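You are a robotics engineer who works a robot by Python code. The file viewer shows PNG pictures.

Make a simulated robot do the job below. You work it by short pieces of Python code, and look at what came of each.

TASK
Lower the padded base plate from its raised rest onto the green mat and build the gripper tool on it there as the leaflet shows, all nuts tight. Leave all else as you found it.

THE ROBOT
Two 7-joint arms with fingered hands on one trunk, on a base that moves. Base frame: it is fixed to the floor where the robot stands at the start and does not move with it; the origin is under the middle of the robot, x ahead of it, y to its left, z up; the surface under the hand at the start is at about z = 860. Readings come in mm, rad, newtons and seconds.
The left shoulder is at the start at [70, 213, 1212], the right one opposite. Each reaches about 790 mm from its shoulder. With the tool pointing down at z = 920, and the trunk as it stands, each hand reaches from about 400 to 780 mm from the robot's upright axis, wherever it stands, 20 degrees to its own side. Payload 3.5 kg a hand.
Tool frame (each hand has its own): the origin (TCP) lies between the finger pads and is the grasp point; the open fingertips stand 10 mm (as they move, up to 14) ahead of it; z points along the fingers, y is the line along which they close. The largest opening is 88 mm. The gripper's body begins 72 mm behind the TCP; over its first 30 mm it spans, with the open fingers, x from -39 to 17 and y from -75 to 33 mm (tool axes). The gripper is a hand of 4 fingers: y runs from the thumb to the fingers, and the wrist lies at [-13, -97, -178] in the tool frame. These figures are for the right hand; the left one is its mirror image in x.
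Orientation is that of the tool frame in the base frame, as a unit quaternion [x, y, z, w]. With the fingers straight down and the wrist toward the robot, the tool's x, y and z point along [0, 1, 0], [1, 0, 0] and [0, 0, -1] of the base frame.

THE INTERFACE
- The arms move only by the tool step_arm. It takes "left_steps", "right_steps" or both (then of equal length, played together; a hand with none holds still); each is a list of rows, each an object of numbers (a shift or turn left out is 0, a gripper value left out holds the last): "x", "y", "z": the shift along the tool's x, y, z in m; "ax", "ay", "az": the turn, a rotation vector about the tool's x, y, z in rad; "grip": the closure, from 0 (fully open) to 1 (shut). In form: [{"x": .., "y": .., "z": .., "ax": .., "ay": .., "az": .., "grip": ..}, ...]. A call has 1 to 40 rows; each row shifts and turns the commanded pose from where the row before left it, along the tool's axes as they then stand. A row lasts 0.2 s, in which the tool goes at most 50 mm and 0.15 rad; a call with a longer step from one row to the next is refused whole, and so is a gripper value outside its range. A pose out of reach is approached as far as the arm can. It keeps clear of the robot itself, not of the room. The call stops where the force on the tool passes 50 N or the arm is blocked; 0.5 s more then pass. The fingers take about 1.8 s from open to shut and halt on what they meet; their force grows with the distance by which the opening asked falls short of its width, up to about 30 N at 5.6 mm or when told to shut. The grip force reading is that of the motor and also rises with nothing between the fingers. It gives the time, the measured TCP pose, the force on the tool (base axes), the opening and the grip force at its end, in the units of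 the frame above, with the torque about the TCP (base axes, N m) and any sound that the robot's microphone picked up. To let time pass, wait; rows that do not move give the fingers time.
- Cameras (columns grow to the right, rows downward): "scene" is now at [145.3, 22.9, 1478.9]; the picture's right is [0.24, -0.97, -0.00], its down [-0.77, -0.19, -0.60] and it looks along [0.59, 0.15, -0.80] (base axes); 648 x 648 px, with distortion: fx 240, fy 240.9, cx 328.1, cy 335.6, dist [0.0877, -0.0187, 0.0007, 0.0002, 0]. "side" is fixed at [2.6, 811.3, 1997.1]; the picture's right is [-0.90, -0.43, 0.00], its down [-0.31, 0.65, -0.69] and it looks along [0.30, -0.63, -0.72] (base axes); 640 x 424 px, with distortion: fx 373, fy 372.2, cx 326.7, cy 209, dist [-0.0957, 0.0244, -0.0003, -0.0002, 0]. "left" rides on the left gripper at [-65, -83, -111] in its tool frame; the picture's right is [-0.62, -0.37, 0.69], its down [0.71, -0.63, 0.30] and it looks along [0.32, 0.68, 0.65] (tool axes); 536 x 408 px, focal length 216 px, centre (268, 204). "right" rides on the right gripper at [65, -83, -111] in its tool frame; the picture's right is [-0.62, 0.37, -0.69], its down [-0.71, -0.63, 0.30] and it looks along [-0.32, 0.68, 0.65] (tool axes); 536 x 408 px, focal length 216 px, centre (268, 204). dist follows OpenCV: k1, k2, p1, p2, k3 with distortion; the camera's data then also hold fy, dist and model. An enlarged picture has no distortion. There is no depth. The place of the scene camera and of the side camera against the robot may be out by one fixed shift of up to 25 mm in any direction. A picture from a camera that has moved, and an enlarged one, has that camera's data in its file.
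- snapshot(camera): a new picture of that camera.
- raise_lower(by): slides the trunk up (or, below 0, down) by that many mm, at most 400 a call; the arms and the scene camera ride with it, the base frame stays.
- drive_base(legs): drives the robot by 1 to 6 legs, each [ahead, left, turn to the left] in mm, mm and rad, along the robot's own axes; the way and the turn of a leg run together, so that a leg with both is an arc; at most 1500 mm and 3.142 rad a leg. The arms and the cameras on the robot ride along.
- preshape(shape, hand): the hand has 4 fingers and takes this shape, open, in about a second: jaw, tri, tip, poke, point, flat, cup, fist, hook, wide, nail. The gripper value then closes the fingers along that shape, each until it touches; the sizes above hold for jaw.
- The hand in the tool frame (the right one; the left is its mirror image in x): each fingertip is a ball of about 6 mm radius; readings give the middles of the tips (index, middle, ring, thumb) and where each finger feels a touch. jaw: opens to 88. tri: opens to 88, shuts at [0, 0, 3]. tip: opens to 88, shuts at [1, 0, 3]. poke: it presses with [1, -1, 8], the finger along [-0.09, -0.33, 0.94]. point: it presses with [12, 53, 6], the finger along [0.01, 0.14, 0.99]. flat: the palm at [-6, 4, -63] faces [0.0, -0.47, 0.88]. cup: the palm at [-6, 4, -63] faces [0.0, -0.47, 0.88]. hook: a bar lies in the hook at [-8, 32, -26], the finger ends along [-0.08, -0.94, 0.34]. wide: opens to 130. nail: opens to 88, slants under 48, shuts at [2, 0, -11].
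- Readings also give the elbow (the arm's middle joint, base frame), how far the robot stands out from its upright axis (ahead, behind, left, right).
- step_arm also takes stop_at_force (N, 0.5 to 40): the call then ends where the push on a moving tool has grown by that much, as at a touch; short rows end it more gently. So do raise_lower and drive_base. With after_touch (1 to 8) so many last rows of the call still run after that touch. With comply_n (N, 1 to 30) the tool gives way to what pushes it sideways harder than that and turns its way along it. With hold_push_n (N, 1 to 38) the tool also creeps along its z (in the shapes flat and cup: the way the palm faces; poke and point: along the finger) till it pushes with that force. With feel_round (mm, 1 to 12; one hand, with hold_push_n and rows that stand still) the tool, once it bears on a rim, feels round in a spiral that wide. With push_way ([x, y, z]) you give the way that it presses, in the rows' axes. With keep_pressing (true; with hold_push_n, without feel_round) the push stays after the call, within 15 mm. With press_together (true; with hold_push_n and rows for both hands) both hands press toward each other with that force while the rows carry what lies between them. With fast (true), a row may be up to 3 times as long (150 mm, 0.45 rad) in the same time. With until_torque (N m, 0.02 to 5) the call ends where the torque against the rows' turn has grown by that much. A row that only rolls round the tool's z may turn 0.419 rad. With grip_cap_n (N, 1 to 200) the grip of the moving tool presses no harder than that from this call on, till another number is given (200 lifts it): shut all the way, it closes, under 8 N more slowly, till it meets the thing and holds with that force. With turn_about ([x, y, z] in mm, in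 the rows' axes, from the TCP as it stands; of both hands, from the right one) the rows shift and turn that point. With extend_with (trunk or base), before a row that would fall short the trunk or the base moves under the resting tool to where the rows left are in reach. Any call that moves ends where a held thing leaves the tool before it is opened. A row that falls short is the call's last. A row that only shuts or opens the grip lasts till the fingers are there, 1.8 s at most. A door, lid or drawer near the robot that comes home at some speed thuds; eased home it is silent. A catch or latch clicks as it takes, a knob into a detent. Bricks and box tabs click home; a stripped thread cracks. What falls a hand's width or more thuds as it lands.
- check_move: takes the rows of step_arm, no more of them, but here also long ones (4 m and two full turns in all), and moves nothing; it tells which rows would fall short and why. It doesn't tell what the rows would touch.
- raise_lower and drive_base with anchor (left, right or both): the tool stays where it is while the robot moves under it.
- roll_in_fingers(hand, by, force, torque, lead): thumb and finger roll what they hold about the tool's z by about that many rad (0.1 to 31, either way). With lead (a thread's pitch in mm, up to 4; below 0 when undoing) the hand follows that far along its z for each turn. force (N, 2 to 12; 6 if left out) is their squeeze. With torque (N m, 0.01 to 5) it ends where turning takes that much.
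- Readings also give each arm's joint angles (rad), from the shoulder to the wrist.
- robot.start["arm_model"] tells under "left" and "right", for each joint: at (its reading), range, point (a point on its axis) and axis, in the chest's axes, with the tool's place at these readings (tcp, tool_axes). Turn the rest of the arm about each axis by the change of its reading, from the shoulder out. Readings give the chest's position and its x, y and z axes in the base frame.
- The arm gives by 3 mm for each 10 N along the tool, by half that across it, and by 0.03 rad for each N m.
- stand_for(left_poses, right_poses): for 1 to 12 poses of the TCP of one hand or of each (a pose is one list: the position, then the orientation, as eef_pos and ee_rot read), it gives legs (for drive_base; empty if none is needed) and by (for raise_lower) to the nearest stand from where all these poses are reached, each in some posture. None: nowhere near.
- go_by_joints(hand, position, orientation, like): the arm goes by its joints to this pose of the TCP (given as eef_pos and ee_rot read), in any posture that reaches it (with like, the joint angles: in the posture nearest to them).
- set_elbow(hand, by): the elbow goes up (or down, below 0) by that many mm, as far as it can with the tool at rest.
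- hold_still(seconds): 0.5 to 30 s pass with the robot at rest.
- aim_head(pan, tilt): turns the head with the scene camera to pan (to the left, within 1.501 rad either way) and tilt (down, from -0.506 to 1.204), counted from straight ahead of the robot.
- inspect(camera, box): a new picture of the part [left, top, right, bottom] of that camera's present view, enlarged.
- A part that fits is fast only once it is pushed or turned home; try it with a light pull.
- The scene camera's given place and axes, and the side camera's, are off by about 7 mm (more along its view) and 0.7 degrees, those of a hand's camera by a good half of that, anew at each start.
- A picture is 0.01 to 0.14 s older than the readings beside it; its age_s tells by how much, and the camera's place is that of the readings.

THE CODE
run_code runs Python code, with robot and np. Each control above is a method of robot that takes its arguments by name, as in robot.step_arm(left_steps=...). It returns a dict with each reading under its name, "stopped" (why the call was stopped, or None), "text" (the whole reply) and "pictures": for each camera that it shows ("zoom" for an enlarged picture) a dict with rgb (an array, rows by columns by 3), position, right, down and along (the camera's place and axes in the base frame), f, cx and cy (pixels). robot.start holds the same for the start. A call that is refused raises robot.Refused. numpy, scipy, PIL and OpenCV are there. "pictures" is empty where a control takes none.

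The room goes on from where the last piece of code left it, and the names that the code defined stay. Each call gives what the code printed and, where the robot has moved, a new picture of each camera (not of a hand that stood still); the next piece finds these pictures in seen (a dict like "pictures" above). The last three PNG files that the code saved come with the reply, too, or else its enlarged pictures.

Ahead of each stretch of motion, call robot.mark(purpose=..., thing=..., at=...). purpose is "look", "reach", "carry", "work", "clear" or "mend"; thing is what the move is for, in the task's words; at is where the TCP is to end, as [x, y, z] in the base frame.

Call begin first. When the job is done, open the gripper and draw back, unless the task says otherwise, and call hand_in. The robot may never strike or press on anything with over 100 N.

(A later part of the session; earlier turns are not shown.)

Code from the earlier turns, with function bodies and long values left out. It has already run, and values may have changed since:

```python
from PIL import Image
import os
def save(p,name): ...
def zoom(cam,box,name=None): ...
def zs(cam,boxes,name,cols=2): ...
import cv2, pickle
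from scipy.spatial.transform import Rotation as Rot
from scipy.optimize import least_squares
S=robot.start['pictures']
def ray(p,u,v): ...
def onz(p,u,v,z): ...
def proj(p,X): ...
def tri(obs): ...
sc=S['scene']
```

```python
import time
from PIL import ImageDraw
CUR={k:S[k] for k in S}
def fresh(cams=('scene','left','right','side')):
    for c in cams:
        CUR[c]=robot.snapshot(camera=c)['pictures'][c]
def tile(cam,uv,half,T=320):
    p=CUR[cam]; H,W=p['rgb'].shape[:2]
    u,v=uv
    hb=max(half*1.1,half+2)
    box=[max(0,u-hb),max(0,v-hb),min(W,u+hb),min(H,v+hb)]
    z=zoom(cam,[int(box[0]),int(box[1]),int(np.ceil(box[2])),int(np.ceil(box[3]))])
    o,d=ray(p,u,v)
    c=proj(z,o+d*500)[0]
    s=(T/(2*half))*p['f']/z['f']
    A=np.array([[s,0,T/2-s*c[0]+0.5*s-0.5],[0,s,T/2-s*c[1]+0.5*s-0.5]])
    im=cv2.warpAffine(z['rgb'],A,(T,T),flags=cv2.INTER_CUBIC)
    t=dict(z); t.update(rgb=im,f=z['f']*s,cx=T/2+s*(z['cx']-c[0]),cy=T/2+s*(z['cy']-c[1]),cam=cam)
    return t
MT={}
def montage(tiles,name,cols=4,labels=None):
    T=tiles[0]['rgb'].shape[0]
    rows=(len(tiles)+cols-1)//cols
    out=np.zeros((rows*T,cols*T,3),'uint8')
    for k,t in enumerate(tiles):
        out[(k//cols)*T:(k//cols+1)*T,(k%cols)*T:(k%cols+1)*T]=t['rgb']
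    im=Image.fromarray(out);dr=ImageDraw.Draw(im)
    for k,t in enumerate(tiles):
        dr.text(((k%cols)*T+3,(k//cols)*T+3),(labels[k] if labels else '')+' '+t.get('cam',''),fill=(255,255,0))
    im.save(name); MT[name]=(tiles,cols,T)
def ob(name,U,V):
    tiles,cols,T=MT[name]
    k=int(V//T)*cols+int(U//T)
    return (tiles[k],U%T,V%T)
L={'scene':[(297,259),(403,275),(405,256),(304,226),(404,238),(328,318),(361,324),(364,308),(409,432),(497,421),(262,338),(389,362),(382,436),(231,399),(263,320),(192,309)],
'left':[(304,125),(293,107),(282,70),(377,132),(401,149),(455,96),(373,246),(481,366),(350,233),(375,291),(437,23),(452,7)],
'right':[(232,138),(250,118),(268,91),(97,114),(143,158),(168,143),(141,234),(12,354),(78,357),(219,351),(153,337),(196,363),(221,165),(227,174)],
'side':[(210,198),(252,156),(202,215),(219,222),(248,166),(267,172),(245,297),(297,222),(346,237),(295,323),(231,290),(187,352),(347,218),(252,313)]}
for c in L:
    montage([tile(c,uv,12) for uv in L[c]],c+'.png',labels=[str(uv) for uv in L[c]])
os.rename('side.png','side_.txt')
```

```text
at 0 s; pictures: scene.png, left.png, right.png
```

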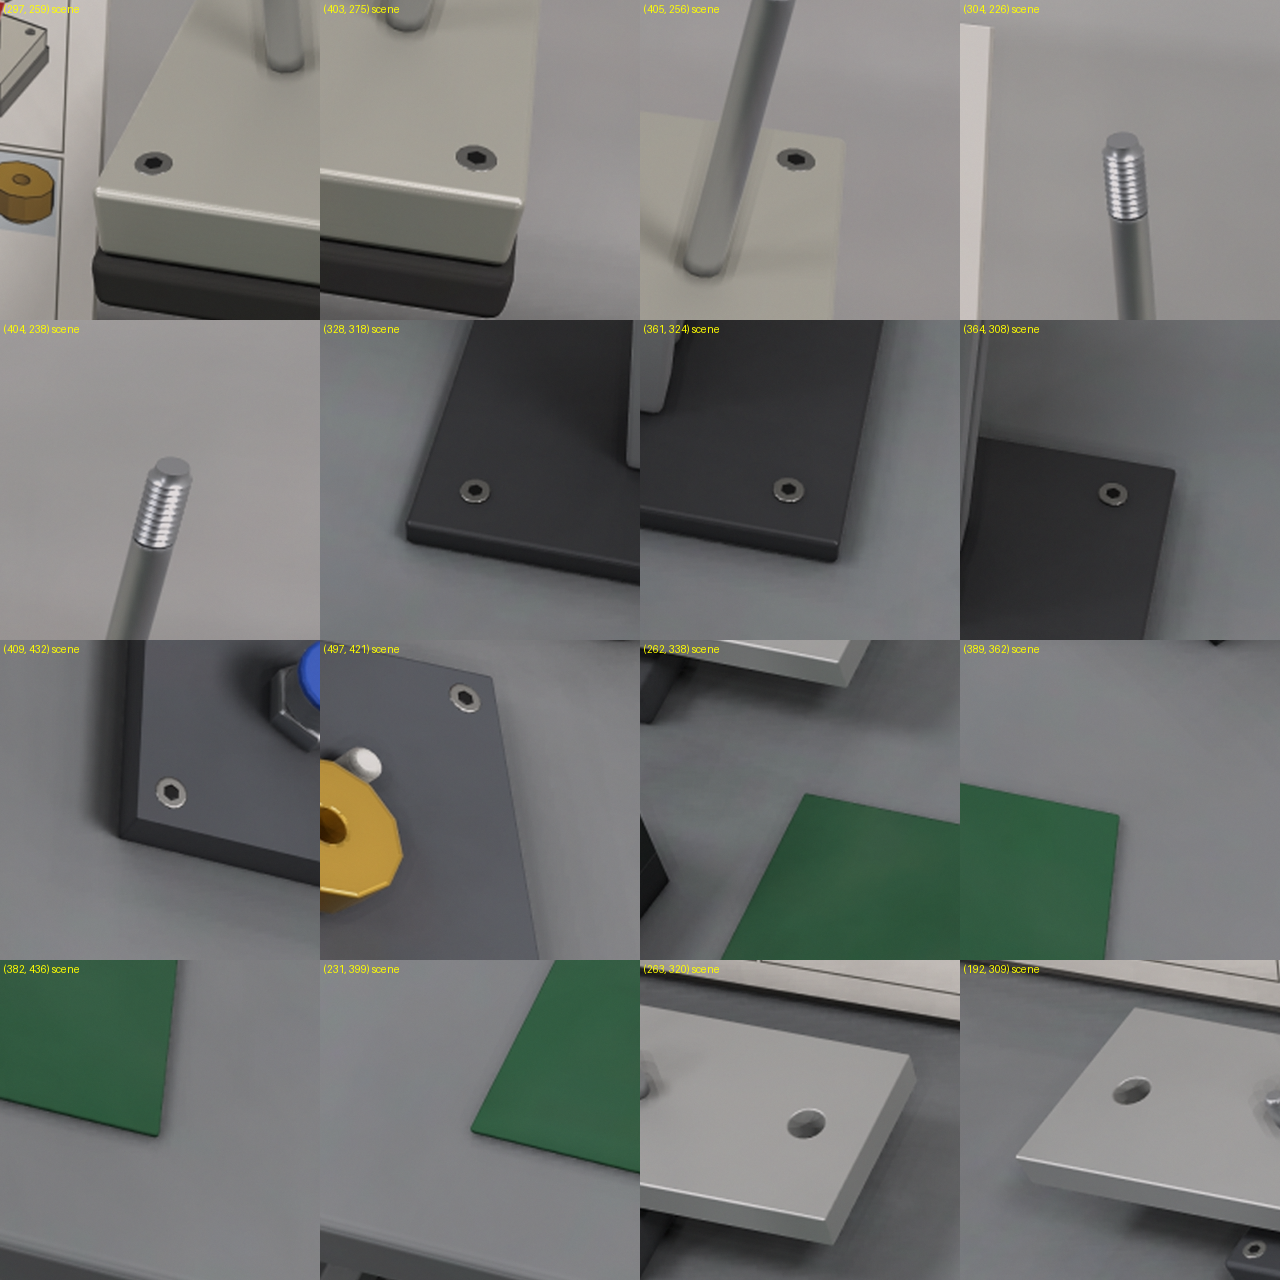

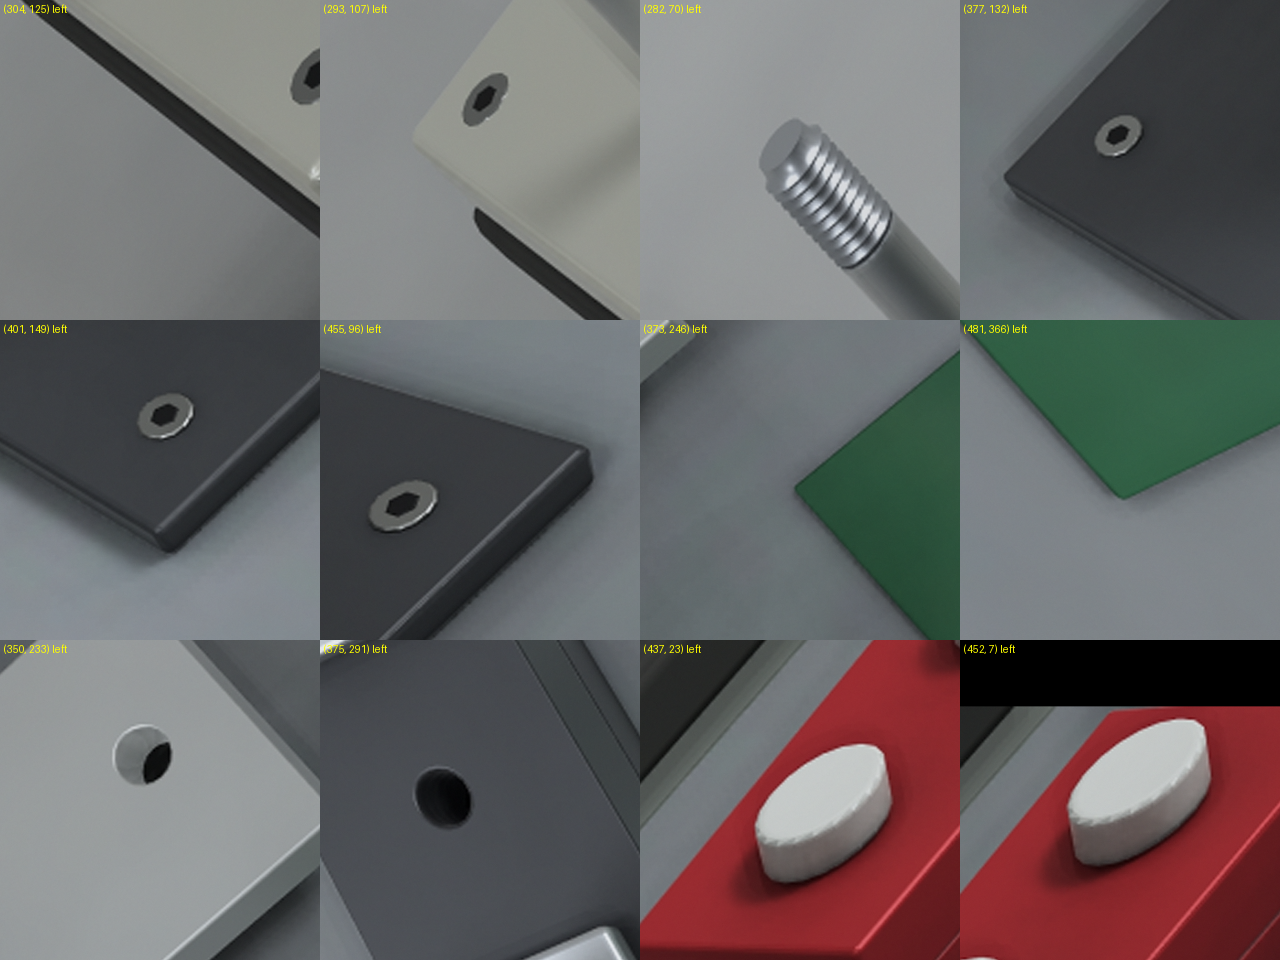

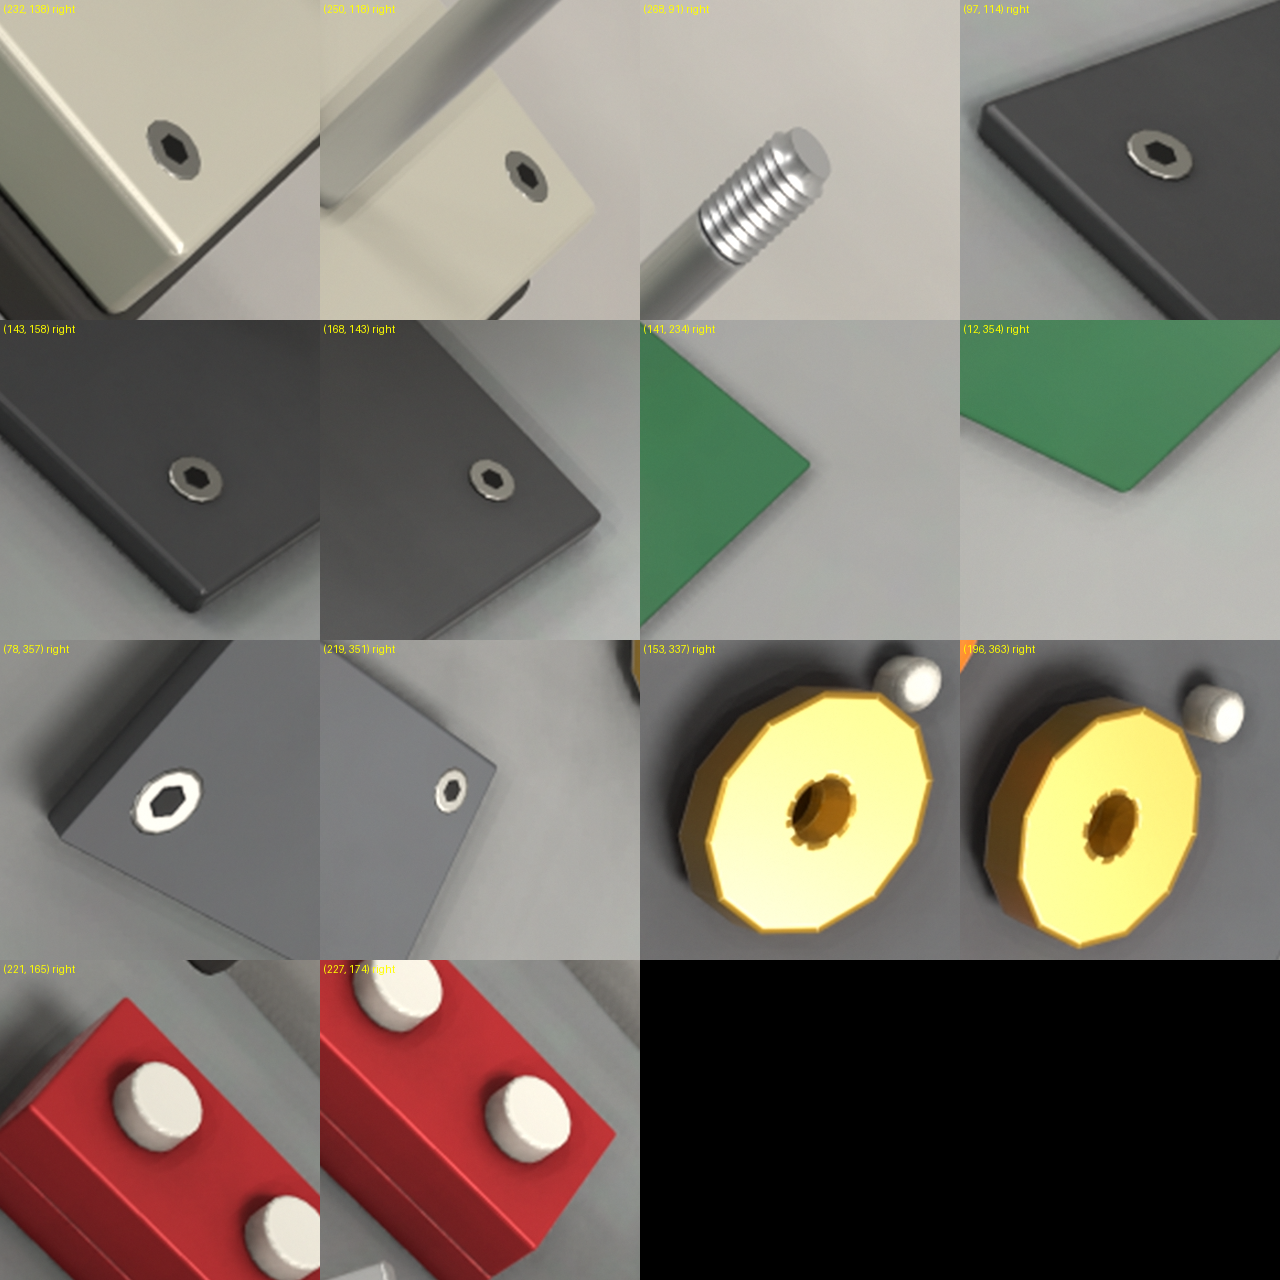

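```python
OBS=[]  # (name, tile, u, v)
def rec(m,**kw):
    for n,(U,V) in kw.items():
        OBS.append((n,)+ob(m,U,V))
rec('scene.png',pNL=(153,163),pNR=(476,158),pFR=(796,160),studL=(1122,141),studR=(172,467),fNL=(475,490.5),fNR=(788.5,490),fFR=(1113,494),tNL=(171,793),tFR=(465,698),mFL=(806,794),mFR=(1119,815),mNR=(158,1134),mNL=(472,1130),bR=(806,1123),bL=(1131.5,1090.5))
rec('left.png',pFL=(485,99),studL=(783,146),fFL=(1118,135),fNL=(165.5,415),fNR=(403,505),mFL=(795,489),mNL=(1123,498),bR=(142.5,755),gK=(443,797),redL=(820,794),redR=(1137,770))
rec('right.png',pNR=(174,150),pFR=(527,176),studR=(806,153),fNL=(1160,154),fNR=(195.5,479),fFR=(492,480),mFR=(810,464),mNR=(1125,491),tNL=(167,801),tFR=(451.5,791),nT1=(821,812),nT2=(1112,826),redL=(165,1101),redR=(535,1116))
os.rename('side_.txt','side.png')
im=Image.open('side.png'); im.load(); im.save('side.png')
montage([tile('scene',uv,12) for uv in [(441,412),(484,422),(400,297),(411,299),(237,349),(332,304),(305,246),(329,283)]]+[tile('left',(319,121),12),tile('left',(339,126),12),tile('right',(237,339),12),tile('scene',(508,402),12)],'m2.png')
zs('scene',[[165,195,235,290],[415,235,490,335]],'hands.png')
```

```text
at 0 s; pictures: side.png, m2.png, hands.png
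```

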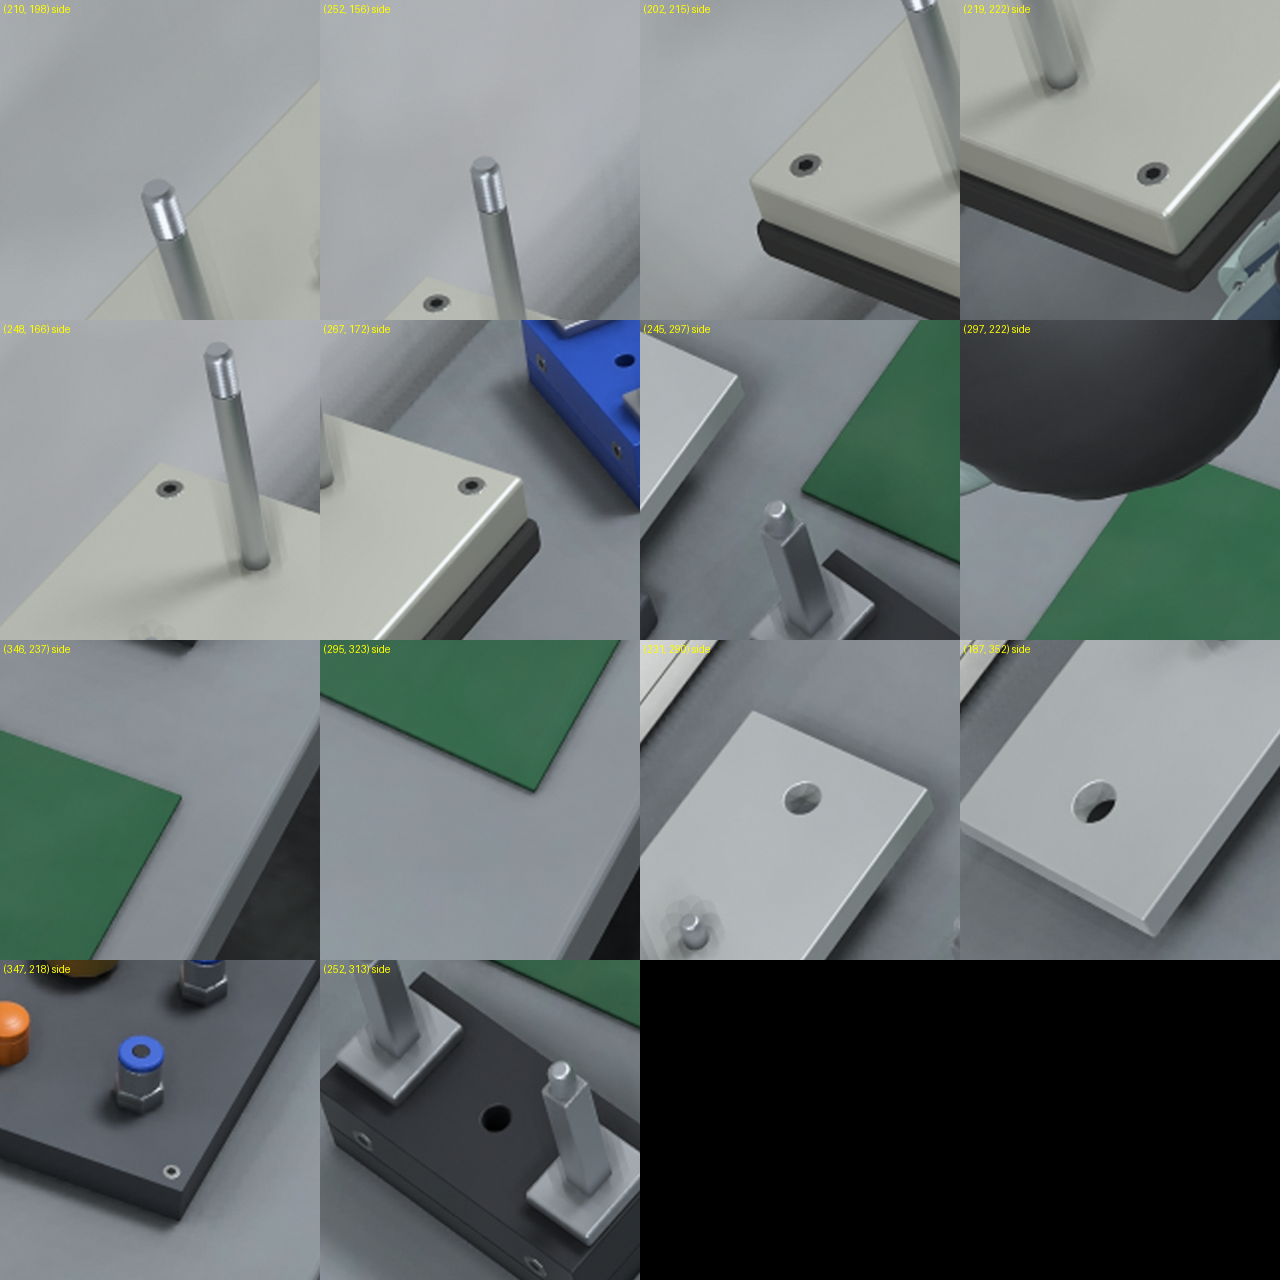

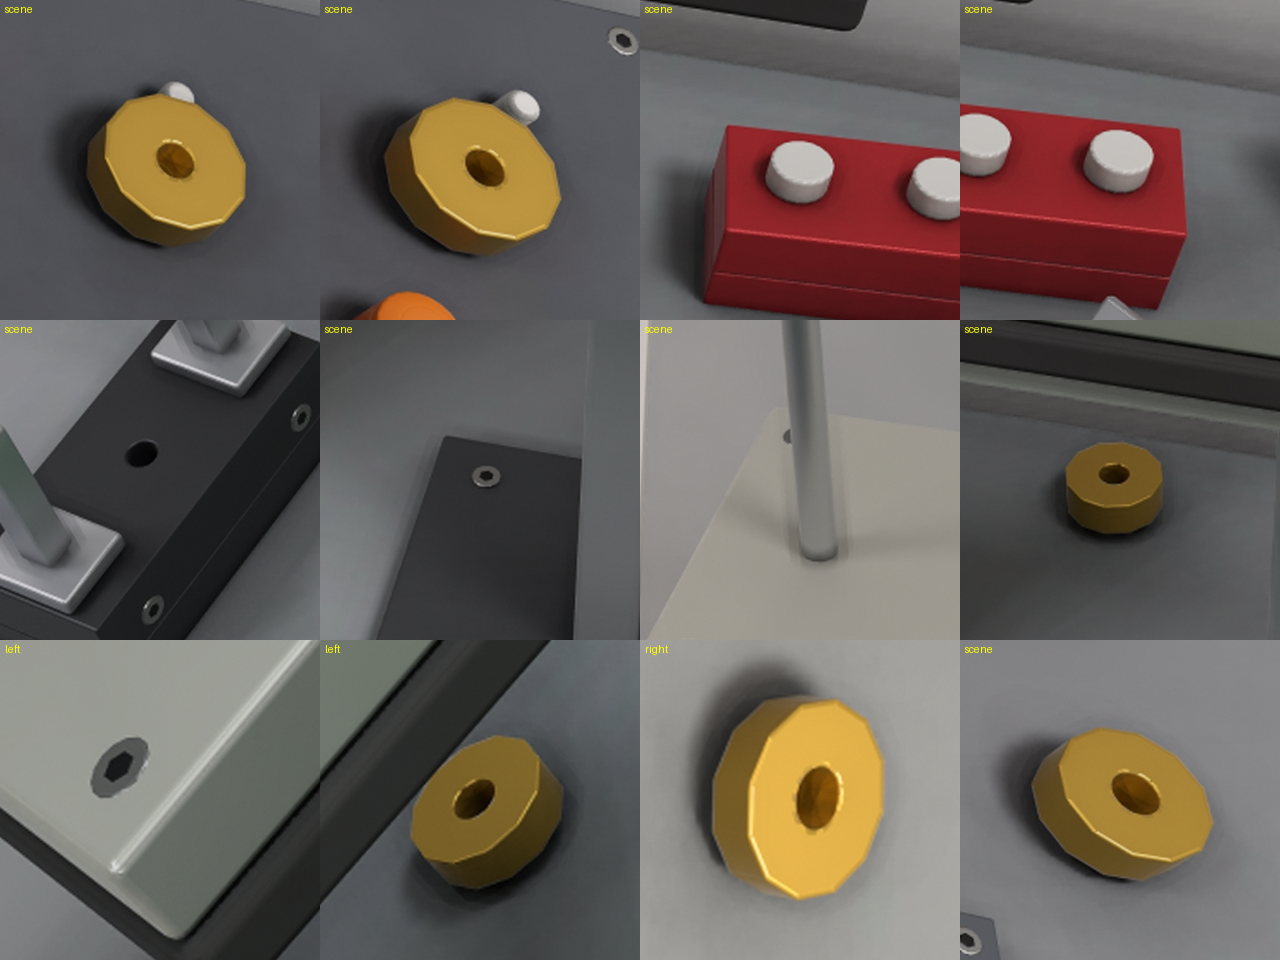

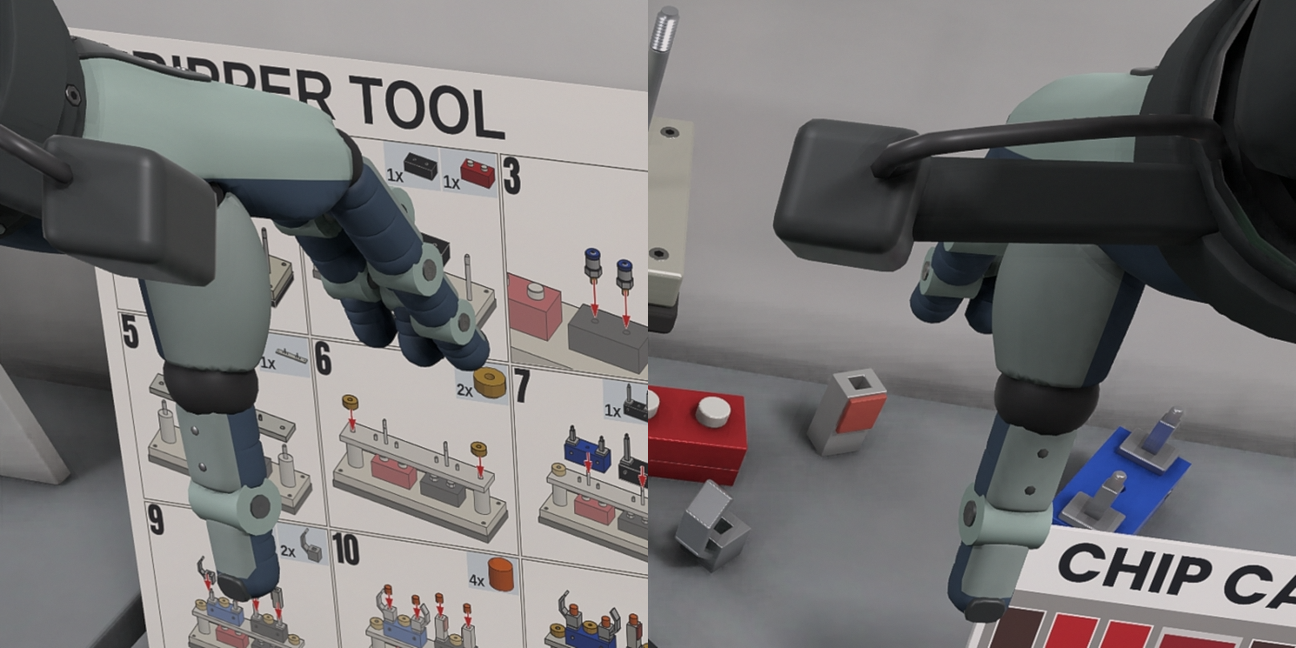

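```python
rec('side.png',studL=(157,189),studR=(485,164),pFL=(805.5,165),pNL=(1153,174),pFR=(170,489),pNR=(471.5,486),mFL=(802,490),mNR=(181,796),mNL=(535,790),bR=(802.5,798),bL=(1094,801),tNL=(171.5,1171),gK=(496.5,1118))
rec('m2.png',nT1=(175.5,160),nT2=(485,168),redL=(801.5,163),redR=(1119,153),gK=(141,454),fFL=(486,476),nutB=(1114,474),nutR=(1136,793))
rec('m2.png',pNL=(119.5,767),nutB=(474.5,799),nutR=(819,798))
CAMS=['scene','side','left','right']
COR={c:np.zeros(6) for c in CAMS}
def axes(p):
    R=np.stack([p['right'],p['down'],p['along']],1).astype(float)
    U,_,Vt=np.linalg.svd(R); return U@Vt
def corr(p,c=None,cam=None):
    cam=cam or p['cam']; c=COR[cam] if c is None else c
    R=axes(p); R2=R@Rot.from_rotvec(c[3:6]).as_matrix()
    q=dict(p); q.update(position=p['position']+R@c[:3],right=R2[:,0],down=R2[:,1],along=R2[:,2]); return q
LEVEL=[['mFL','mFR','mNL','mNR'],['pNL','pNR','pFL','pFR'],['fNL','fNR','fFL','fFR'],['tNL','tFR'],['studL','studR'],['bL','bR'],['redL','redR'],['nT1','nT2']]
PT={}
def ba(verbose=True):
    names=sorted({o[0] for o in OBS})
    names=[n for n in names if sum(o[0]==n for o in OBS)>=2]
    X0=[tri([(corr(o[1]),o[2],o[3]) for o in OBS if o[0]==n])[0] for n in names]
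    x0=np.concatenate([np.concatenate([COR[c] for c in CAMS]),np.ravel(X0)])
    ob_=[o for o in OBS if o[0] in names]
    def res(x,det=False):
        C={c:x[6*i:6*i+6] for i,c in enumerate(CAMS)}; P=dict(zip(names,x[24:].reshape(-1,3)))
        r=[]
        for n,t,u,v in ob_:
            q=corr(t,C[t['cam']]); e=(proj(q,P[n])[0]-[u,v])/t['f']*np.linalg.norm(P[n]-q['position'])
            r+=list(e/0.3)
        if det: return np.array(r).reshape(-1,2)*0.3
        for c in CAMS:
            st,sr=(12,0.008) if c in('scene','side') else (2.5,0.005)
            r+=list(C[c][:3]/st)+list(C[c][3:]/sr)
        for g in LEVEL:
            g=[n for n in g if n in P]
            if len(g)>1:
                z=np.array([P[n][2] for n in g]); r+=list((z-z.mean())/0.3)
        r.append((P['mFL'][2]-861)/4)
        return np.array(r)
    s=least_squares(res,x0,x_scale=np.concatenate([np.tile([1,1,1,.002,.002,.002],4),np.ones(len(x0)-24)]))
    for i,c in enumerate(CAMS): COR[c]=s.x[6*i:6*i+6]
    PT.update(dict(zip(names,s.x[24:].reshape(-1,3))))
    e=res(s.x,True)
    if verbose:
        print('rms',np.sqrt((e**2).mean()))
        for c in CAMS: print(c,COR[c][:3],np.degrees(COR[c][3:]).round(2).tolist())
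        for n in names: print(n,PT[n],[(o[1]['cam'][:2],round(float(np.linalg.norm(e[i])),1)) for i,o in enumerate(ob_) if o[0]==n])
ba()
```

```text
rms 0.090378377121538
scene [10.2 -2.   0.8] [-0.34, 0.18, 0.46]
side [-2.6 -7.4 21.3] [-0.38, -0.07, -0.01]
left [-2.   4.1 -1.2] [-0.12, -0.18, -0.2]
right [1.9 0.9 2.6] [0.08, 0.26, 0.39]
bL [590.6 576.6 891.9] [('sc', 0.2), ('si', 0.2)]
bR [589.7 332.9 892. ] [('sc', 0.1), ('le', 0.0), ('si', 0.0)]
fFL [734.8 139.5 868.4] [('le', 0.0), ('sc', 0.0)]
fFR [734.5  29.5 868.4] [('sc', 0.2), ('ri', 0.1)]
fNL [662.9 139.7 868.5] [('sc', 0.0), ('le', 0.1), ('ri', 0.1)]
fNR [662.6  29.8 868.4] [('sc', 0.1), ('le', 0.1), ('ri', 0.1)]
gK [476.2 372.5 890.1] [('le', 0.2), ('si', 0.1), ('sc', 0.2)]
mFL [544.3 324.8 861.4] [('sc', 0.2), ('le', 0.1), ('si', 0.1)]
mFR [543.2 -74.6 861.5] [('sc', 0.1), ('ri', 0.1)]
mNL [334.8 325.4 861.5] [('sc', 0.2), ('le', 0.1), ('si', 0.1)]
mNR [333.7 -73.9 861.5] [('sc', 0.1), ('ri', 0.1), ('si', 0.1)]
nT1 [ 419.6 -205.9  888. ] [('ri', 0.1), ('sc', 0.1)]
nT2 [ 418.5 -297.5  887.9] [('ri', 0.1), ('sc', 0.1)]
nutB [833.6 177.2 873.3] [('sc', 0.1), ('le', 0.1)]
nutR [ 496.1 -371.3  873.4] [('sc', 0.1), ('ri', 0.1)]
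pFL [ 738.2  222.4 1088. ] [('le', 0.1), ('si', 0.1)]
pFR [ 737.2  -53.3 1088.1] [('sc', 0.1), ('ri', 0.1), ('si', 0.0)]
pNL [ 660.2  222.7 1088.1] [('sc', 0.1), ('si', 0.1), ('le', 0.2)]
pNR [ 659.3  -53.  1088.1] [('sc', 0.1), ('ri', 0.1), ('si', 0.1)]
redL [791.1 -84.2 895. ] [('le', 0.1), ('ri', 0.0), ('sc', 0.1)]
redR [ 793.2 -120.1  895.1] [('le', 0.2), ('ri', 0.4), ('sc', 0.3)]
studL [ 698.8  206.5 1162.1] [('sc', 0.1), ('le', 0.1), ('si', 0.1)]
studR [ 697.7  -36.9 1162.3] [('sc', 0.2), ('ri', 0.2), ('si', 0.1)]
tFR [ 456.7 -333.9  873.7] [('sc', 0.1), ('ri', 0.1)]
tNL [ 359.2 -135.3  873.8] [('sc', 0.1), ('ri', 0.0), ('si', 0.1)]
at 0 s; pictures: none, as the robot has not moved
```

```python
for c in CUR: CUR[c]['cam']=c
def tileX(cam,X,half_mm,T=320):
    X=np.array(X,float); p=CUR[cam]; p['cam']=cam
    q=corr(p); uv=proj(q,X)[0]
    H,W=p['rgb'].shape[:2]
    dep=(X-q['position'])@q['along']
    if dep<10 or not(0<=uv[0]<W and 0<=uv[1]<H):
        return dict(rgb=np.zeros((T,T,3),'uint8'),cam=cam)
    rr=np.linalg.norm(X-q['position'])
    half=half_mm*p['f']/dep*(rr/dep)**0.5
    return tile(cam,uv,half,T)
def T3(m,*uvs):
    o=[ob(m,*uv) for uv in uvs]
    return tri([(corr(t),u,v) for t,u,v in o])
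def Z3(m,uv,z):
    t,u,v=ob(m,*uv); return onz(corr(t),u,v,z)
def ortho(cam,X,half_mm,T=320,grid=10):
    # top view at height X[2]; up = +x, left = +y
    X=np.array(X,float)
    t=tileX(cam,X,half_mm*1.7,T=640)
    if 'f' not in t: return dict(rgb=np.zeros((T,T,3),'uint8'),cam=cam)
    q=corr(t); g=(np.arange(T)+0.5-T/2)*2*half_mm/T
    P=np.stack([X[0]-g[:,None]+0*g[None,:],X[1]-g[None,:]+0*g[:,None],np.full((T,T),X[2])],-1).reshape(-1,3)
    uv=(proj(q,P)-0.5).reshape(T,T,2).astype('float32')
    im=cv2.remap(t['rgb'],uv[...,0],uv[...,1],cv2.INTER_CUBIC)
    return dict(rgb=im,cam=cam,X=X,half=half_mm)
def O3(m,uv):
    t,u,v=ob(m,*uv);T=t['rgb'].shape[0];s=2*t['half']/T
    return t['X']+np.array([-(v-T/2)*s,-(u-T/2)*s,0])
montage([tileX(c,X,h,420) for X,h in [((652,230,1075),45),((652,-60,1075),45),((698,85,1070),110)] for c in ['scene','left' if X[1]>0 else 'right','side']],'a.png',cols=3)
montage([tileX(c,X,h,420) for X,h in [((633,-75,880),55),((792,-102,880),55),((476,372,890),60)] for c in ['scene','left' if X[1]>0 else 'right','side' if X[1]>0 else 'left']],'b.png',cols=3)
```

```text
at 0 s; pictures: a.png, b.png
```

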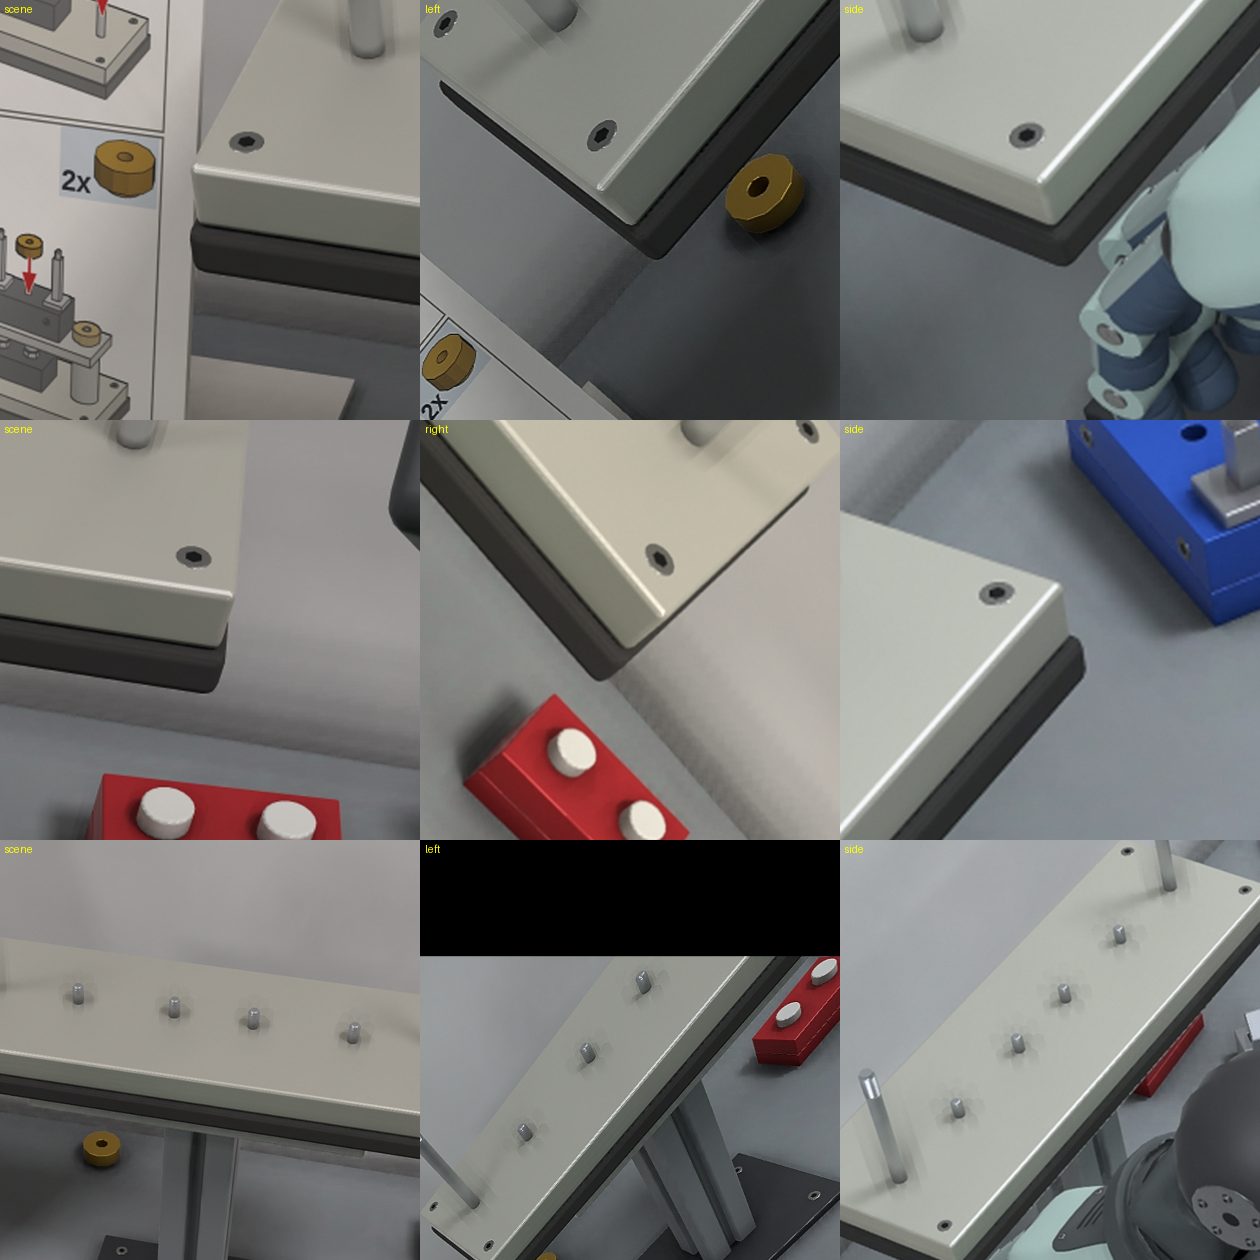

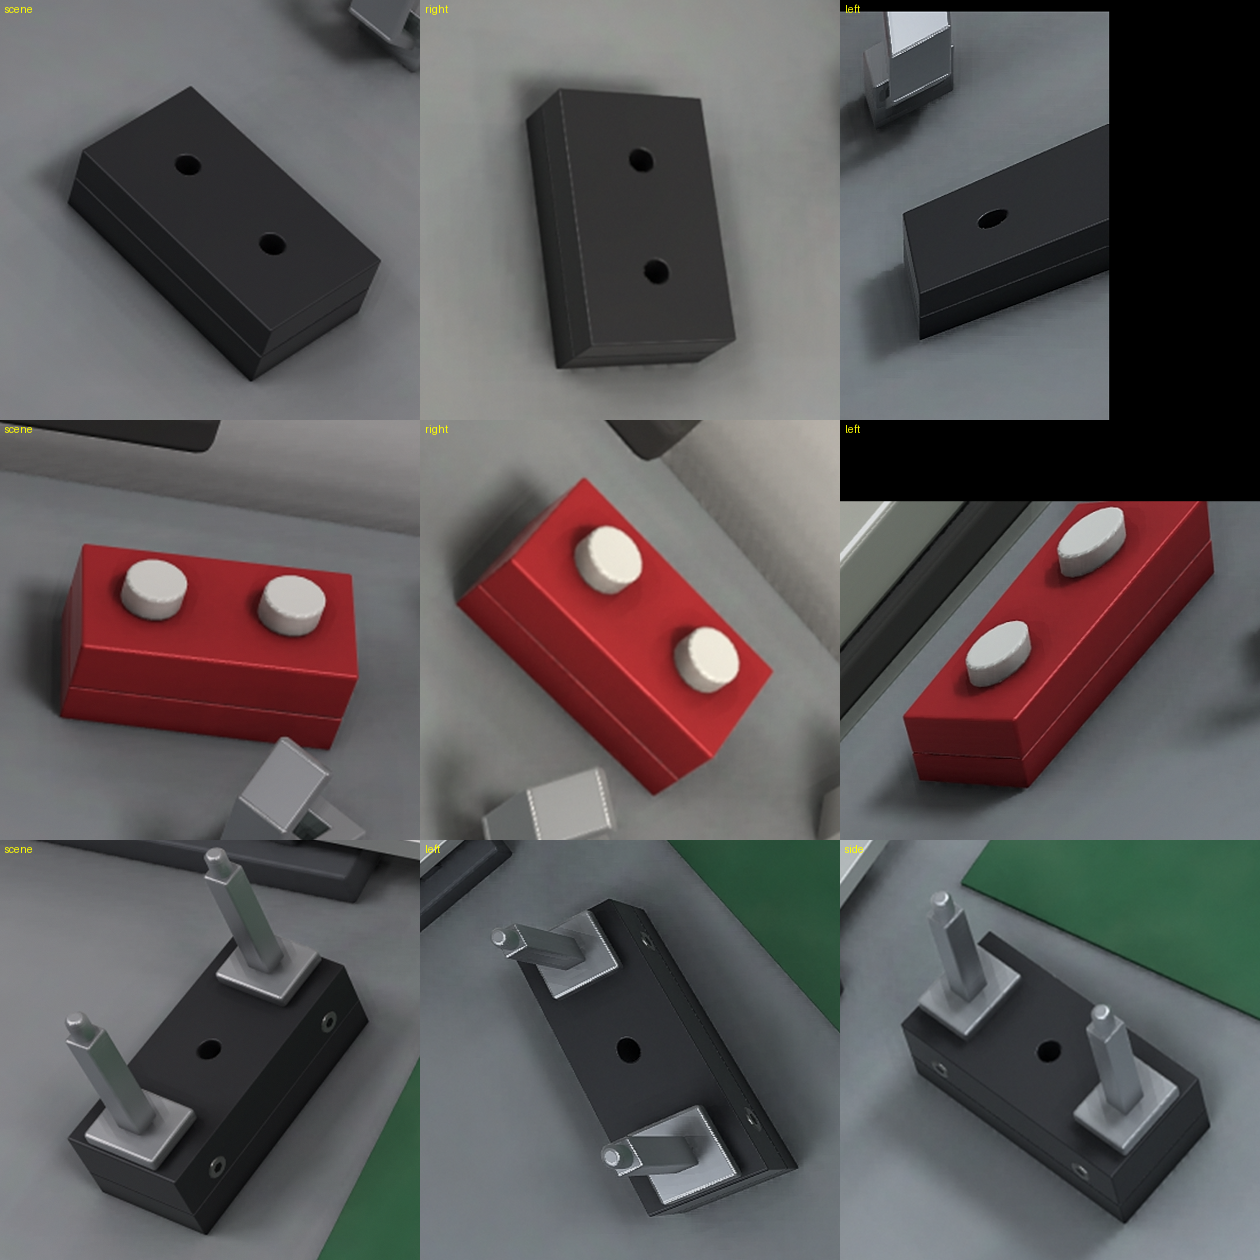

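```python
m='a.png'
print('plate top NL',T3(m,(194,166),(598,188),(1043,183)))
print('plate bot NL',T3(m,(197,222),(634,226),(1055,226)))
print('pad bot NL',T3(m,(196,267),(657,260),(1065,266)))
print('plate top NR',T3(m,(232,596),(664,613),(1060,585)))
print('pad bot NR',T3(m,(213,692),(603,681),(1085,672)))
print('pins',T3(m,(78,987),(522,1128),(956,1101)),T3(m,(175,1000),(585,1047),(1017,1037)),T3(m,(254,1012),(642,975),(1063,987)),T3(m,(355,1026),(1119,928)))
m='b.png'
print('black holes',T3(m,(187.5,164),(641,160),(992,218)),T3(m,(272,243.5),(656,271.5)))
print('black corners',T3(m,(191,86),(700,98),(903,214)),T3(m,(83,153),(559,89),(920,290)),T3(m,(271,332),(591,347)),T3(m,(381,260),(736,339)))
print('black bot',T3(m,(251,381),(556,369)),T3(m,(68,203),(526,121),(920,340)))
print('red corners',T3(m,(83,544),(584,477),(903,717)),T3(m,(81,643),(510,562),(1017,718)),T3(m,(357,676),(712,757)),T3(m,(351,574),(773,670)))
print('red bot',T3(m,(60,717),(457,603),(1028,788)))
print('gK tips',T3(m,(215,855),(499,937),(938,899)),T3(m,(76,1019),(612,1158),(1102,1012)))
print('gK corners',T3(m,(68,1137),(649,1216),(1112,1180)),T3(m,(175,1183),(766,1170),(1198,1078)),T3(m,(345,964),(609,898),(990,931)))
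print('gK bot',T3(m,(207,1235),(798,1167),(1210,1126)))
print('gK slider',T3(m,(216,972),(555,997),(966,1036)),T3(m,(284,1001),(617,966),(1020,975)))
montage([tileX(c,X,h,420) for X,h in [((738,-125,880),38),((833,-197,885),38),((813,-337,890),60)] for c in ['scene','right','side']],'a.png',cols=3)
montage([tileX(c,X,h,420) for X,h in [((478,592,880),38),((590,400,900),45),((590,510,900),45)] for c in ['scene','left','side']],'b.png',cols=3)
montage([tileX(c,X,h,420) for X,h in [((533,-275,890),40),((367,-415,890),40),((385,-190,885),55)] for c in ['scene','right','side']],'c.png',cols=3)
```

```text
plate top NL (array([ 649.9,  231.6, 1087.5]), [0.3, 0.4, 0.6])
plate bot NL (array([ 649.4,  232.2, 1073.4]), [0.1, 0.2, 0.1])
pad bot NL (array([ 648.5,  233.7, 1061.8]), [0.1, 0.1, 0.1])
plate top NR (array([ 649. ,  -61.7, 1087.7]), [0.2, 0.4, 0.2])
pad bot NR (array([ 647.8,  -64.3, 1061.7]), [0.2, 0.8, 0.6])
pins (array([ 698.9,  157.5, 1096.9]), [0.2, 0.5, 0.7]) (array([ 698.7,  105.5, 1097.1]), [0.1, 0.3, 0.2]) (array([ 698.5,   63.6, 1096.9]), [0.3, 0.4, 0.5]) (array([ 698. ,   11.8, 1097.3]), [0.1, 0.1])
black holes (array([644.1, -67.4, 883.9]), [0.1, 0.1, 0.0]) (array([622.5, -91. , 884. ]), [0.1, 0.1])
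black corners (array([672.3, -66.1, 883. ]), [0.2, 0.3, 0.3]) (array([642.5, -39.9, 883.9]), [0.8, 0.2, 0.8]) (array([594.6, -92.8, 883.1]), [0.0, 0.0]) (array([ 625. , -119.3,  882.4]), [0.2, 0.2])
black bot (array([594.6, -92.7, 860.4]), [0.1, 0.1]) (array([643. , -39.8, 859.5]), [0.1, 0.1, 0.0])
red corners (array([810. , -65.4, 886.9]), [0.1, 0.4, 0.4]) (array([769.5, -67.8, 888.4]), [0.7, 0.5, 0.4]) (array([ 777.2, -139.3,  886.2]), [0.0, 0.0]) (array([ 817.8, -137.2,  884.5]), [0.2, 0.2])
red bot (array([771. , -67.9, 859.6]), [0.1, 0.6, 0.5])
gK tips (array([507.3, 367.2, 945.6]), [0.2, 0.1, 0.2]) (array([445.6, 377.7, 946.4]), [0.2, 0.2, 0.2])
gK corners (array([438.4, 398.4, 889.3]), [0.5, 0.1, 0.6]) (array([431.9, 361.3, 890. ]), [0.3, 0.5, 0.2]) (array([514.2, 346.6, 889.8]), [0.3, 0.2, 0.4])
gK bot (array([431.9, 361.1, 860.2]), [0.1, 0.1, 0.1])
gK slider (array([499.6, 380.2, 894.3]), [0.5, 0.3, 0.6]) (array([495.8, 357. , 893.6]), [0.6, 0.8, 0.3])
at 0 s; pictures: a.png, b.png, c.png
```

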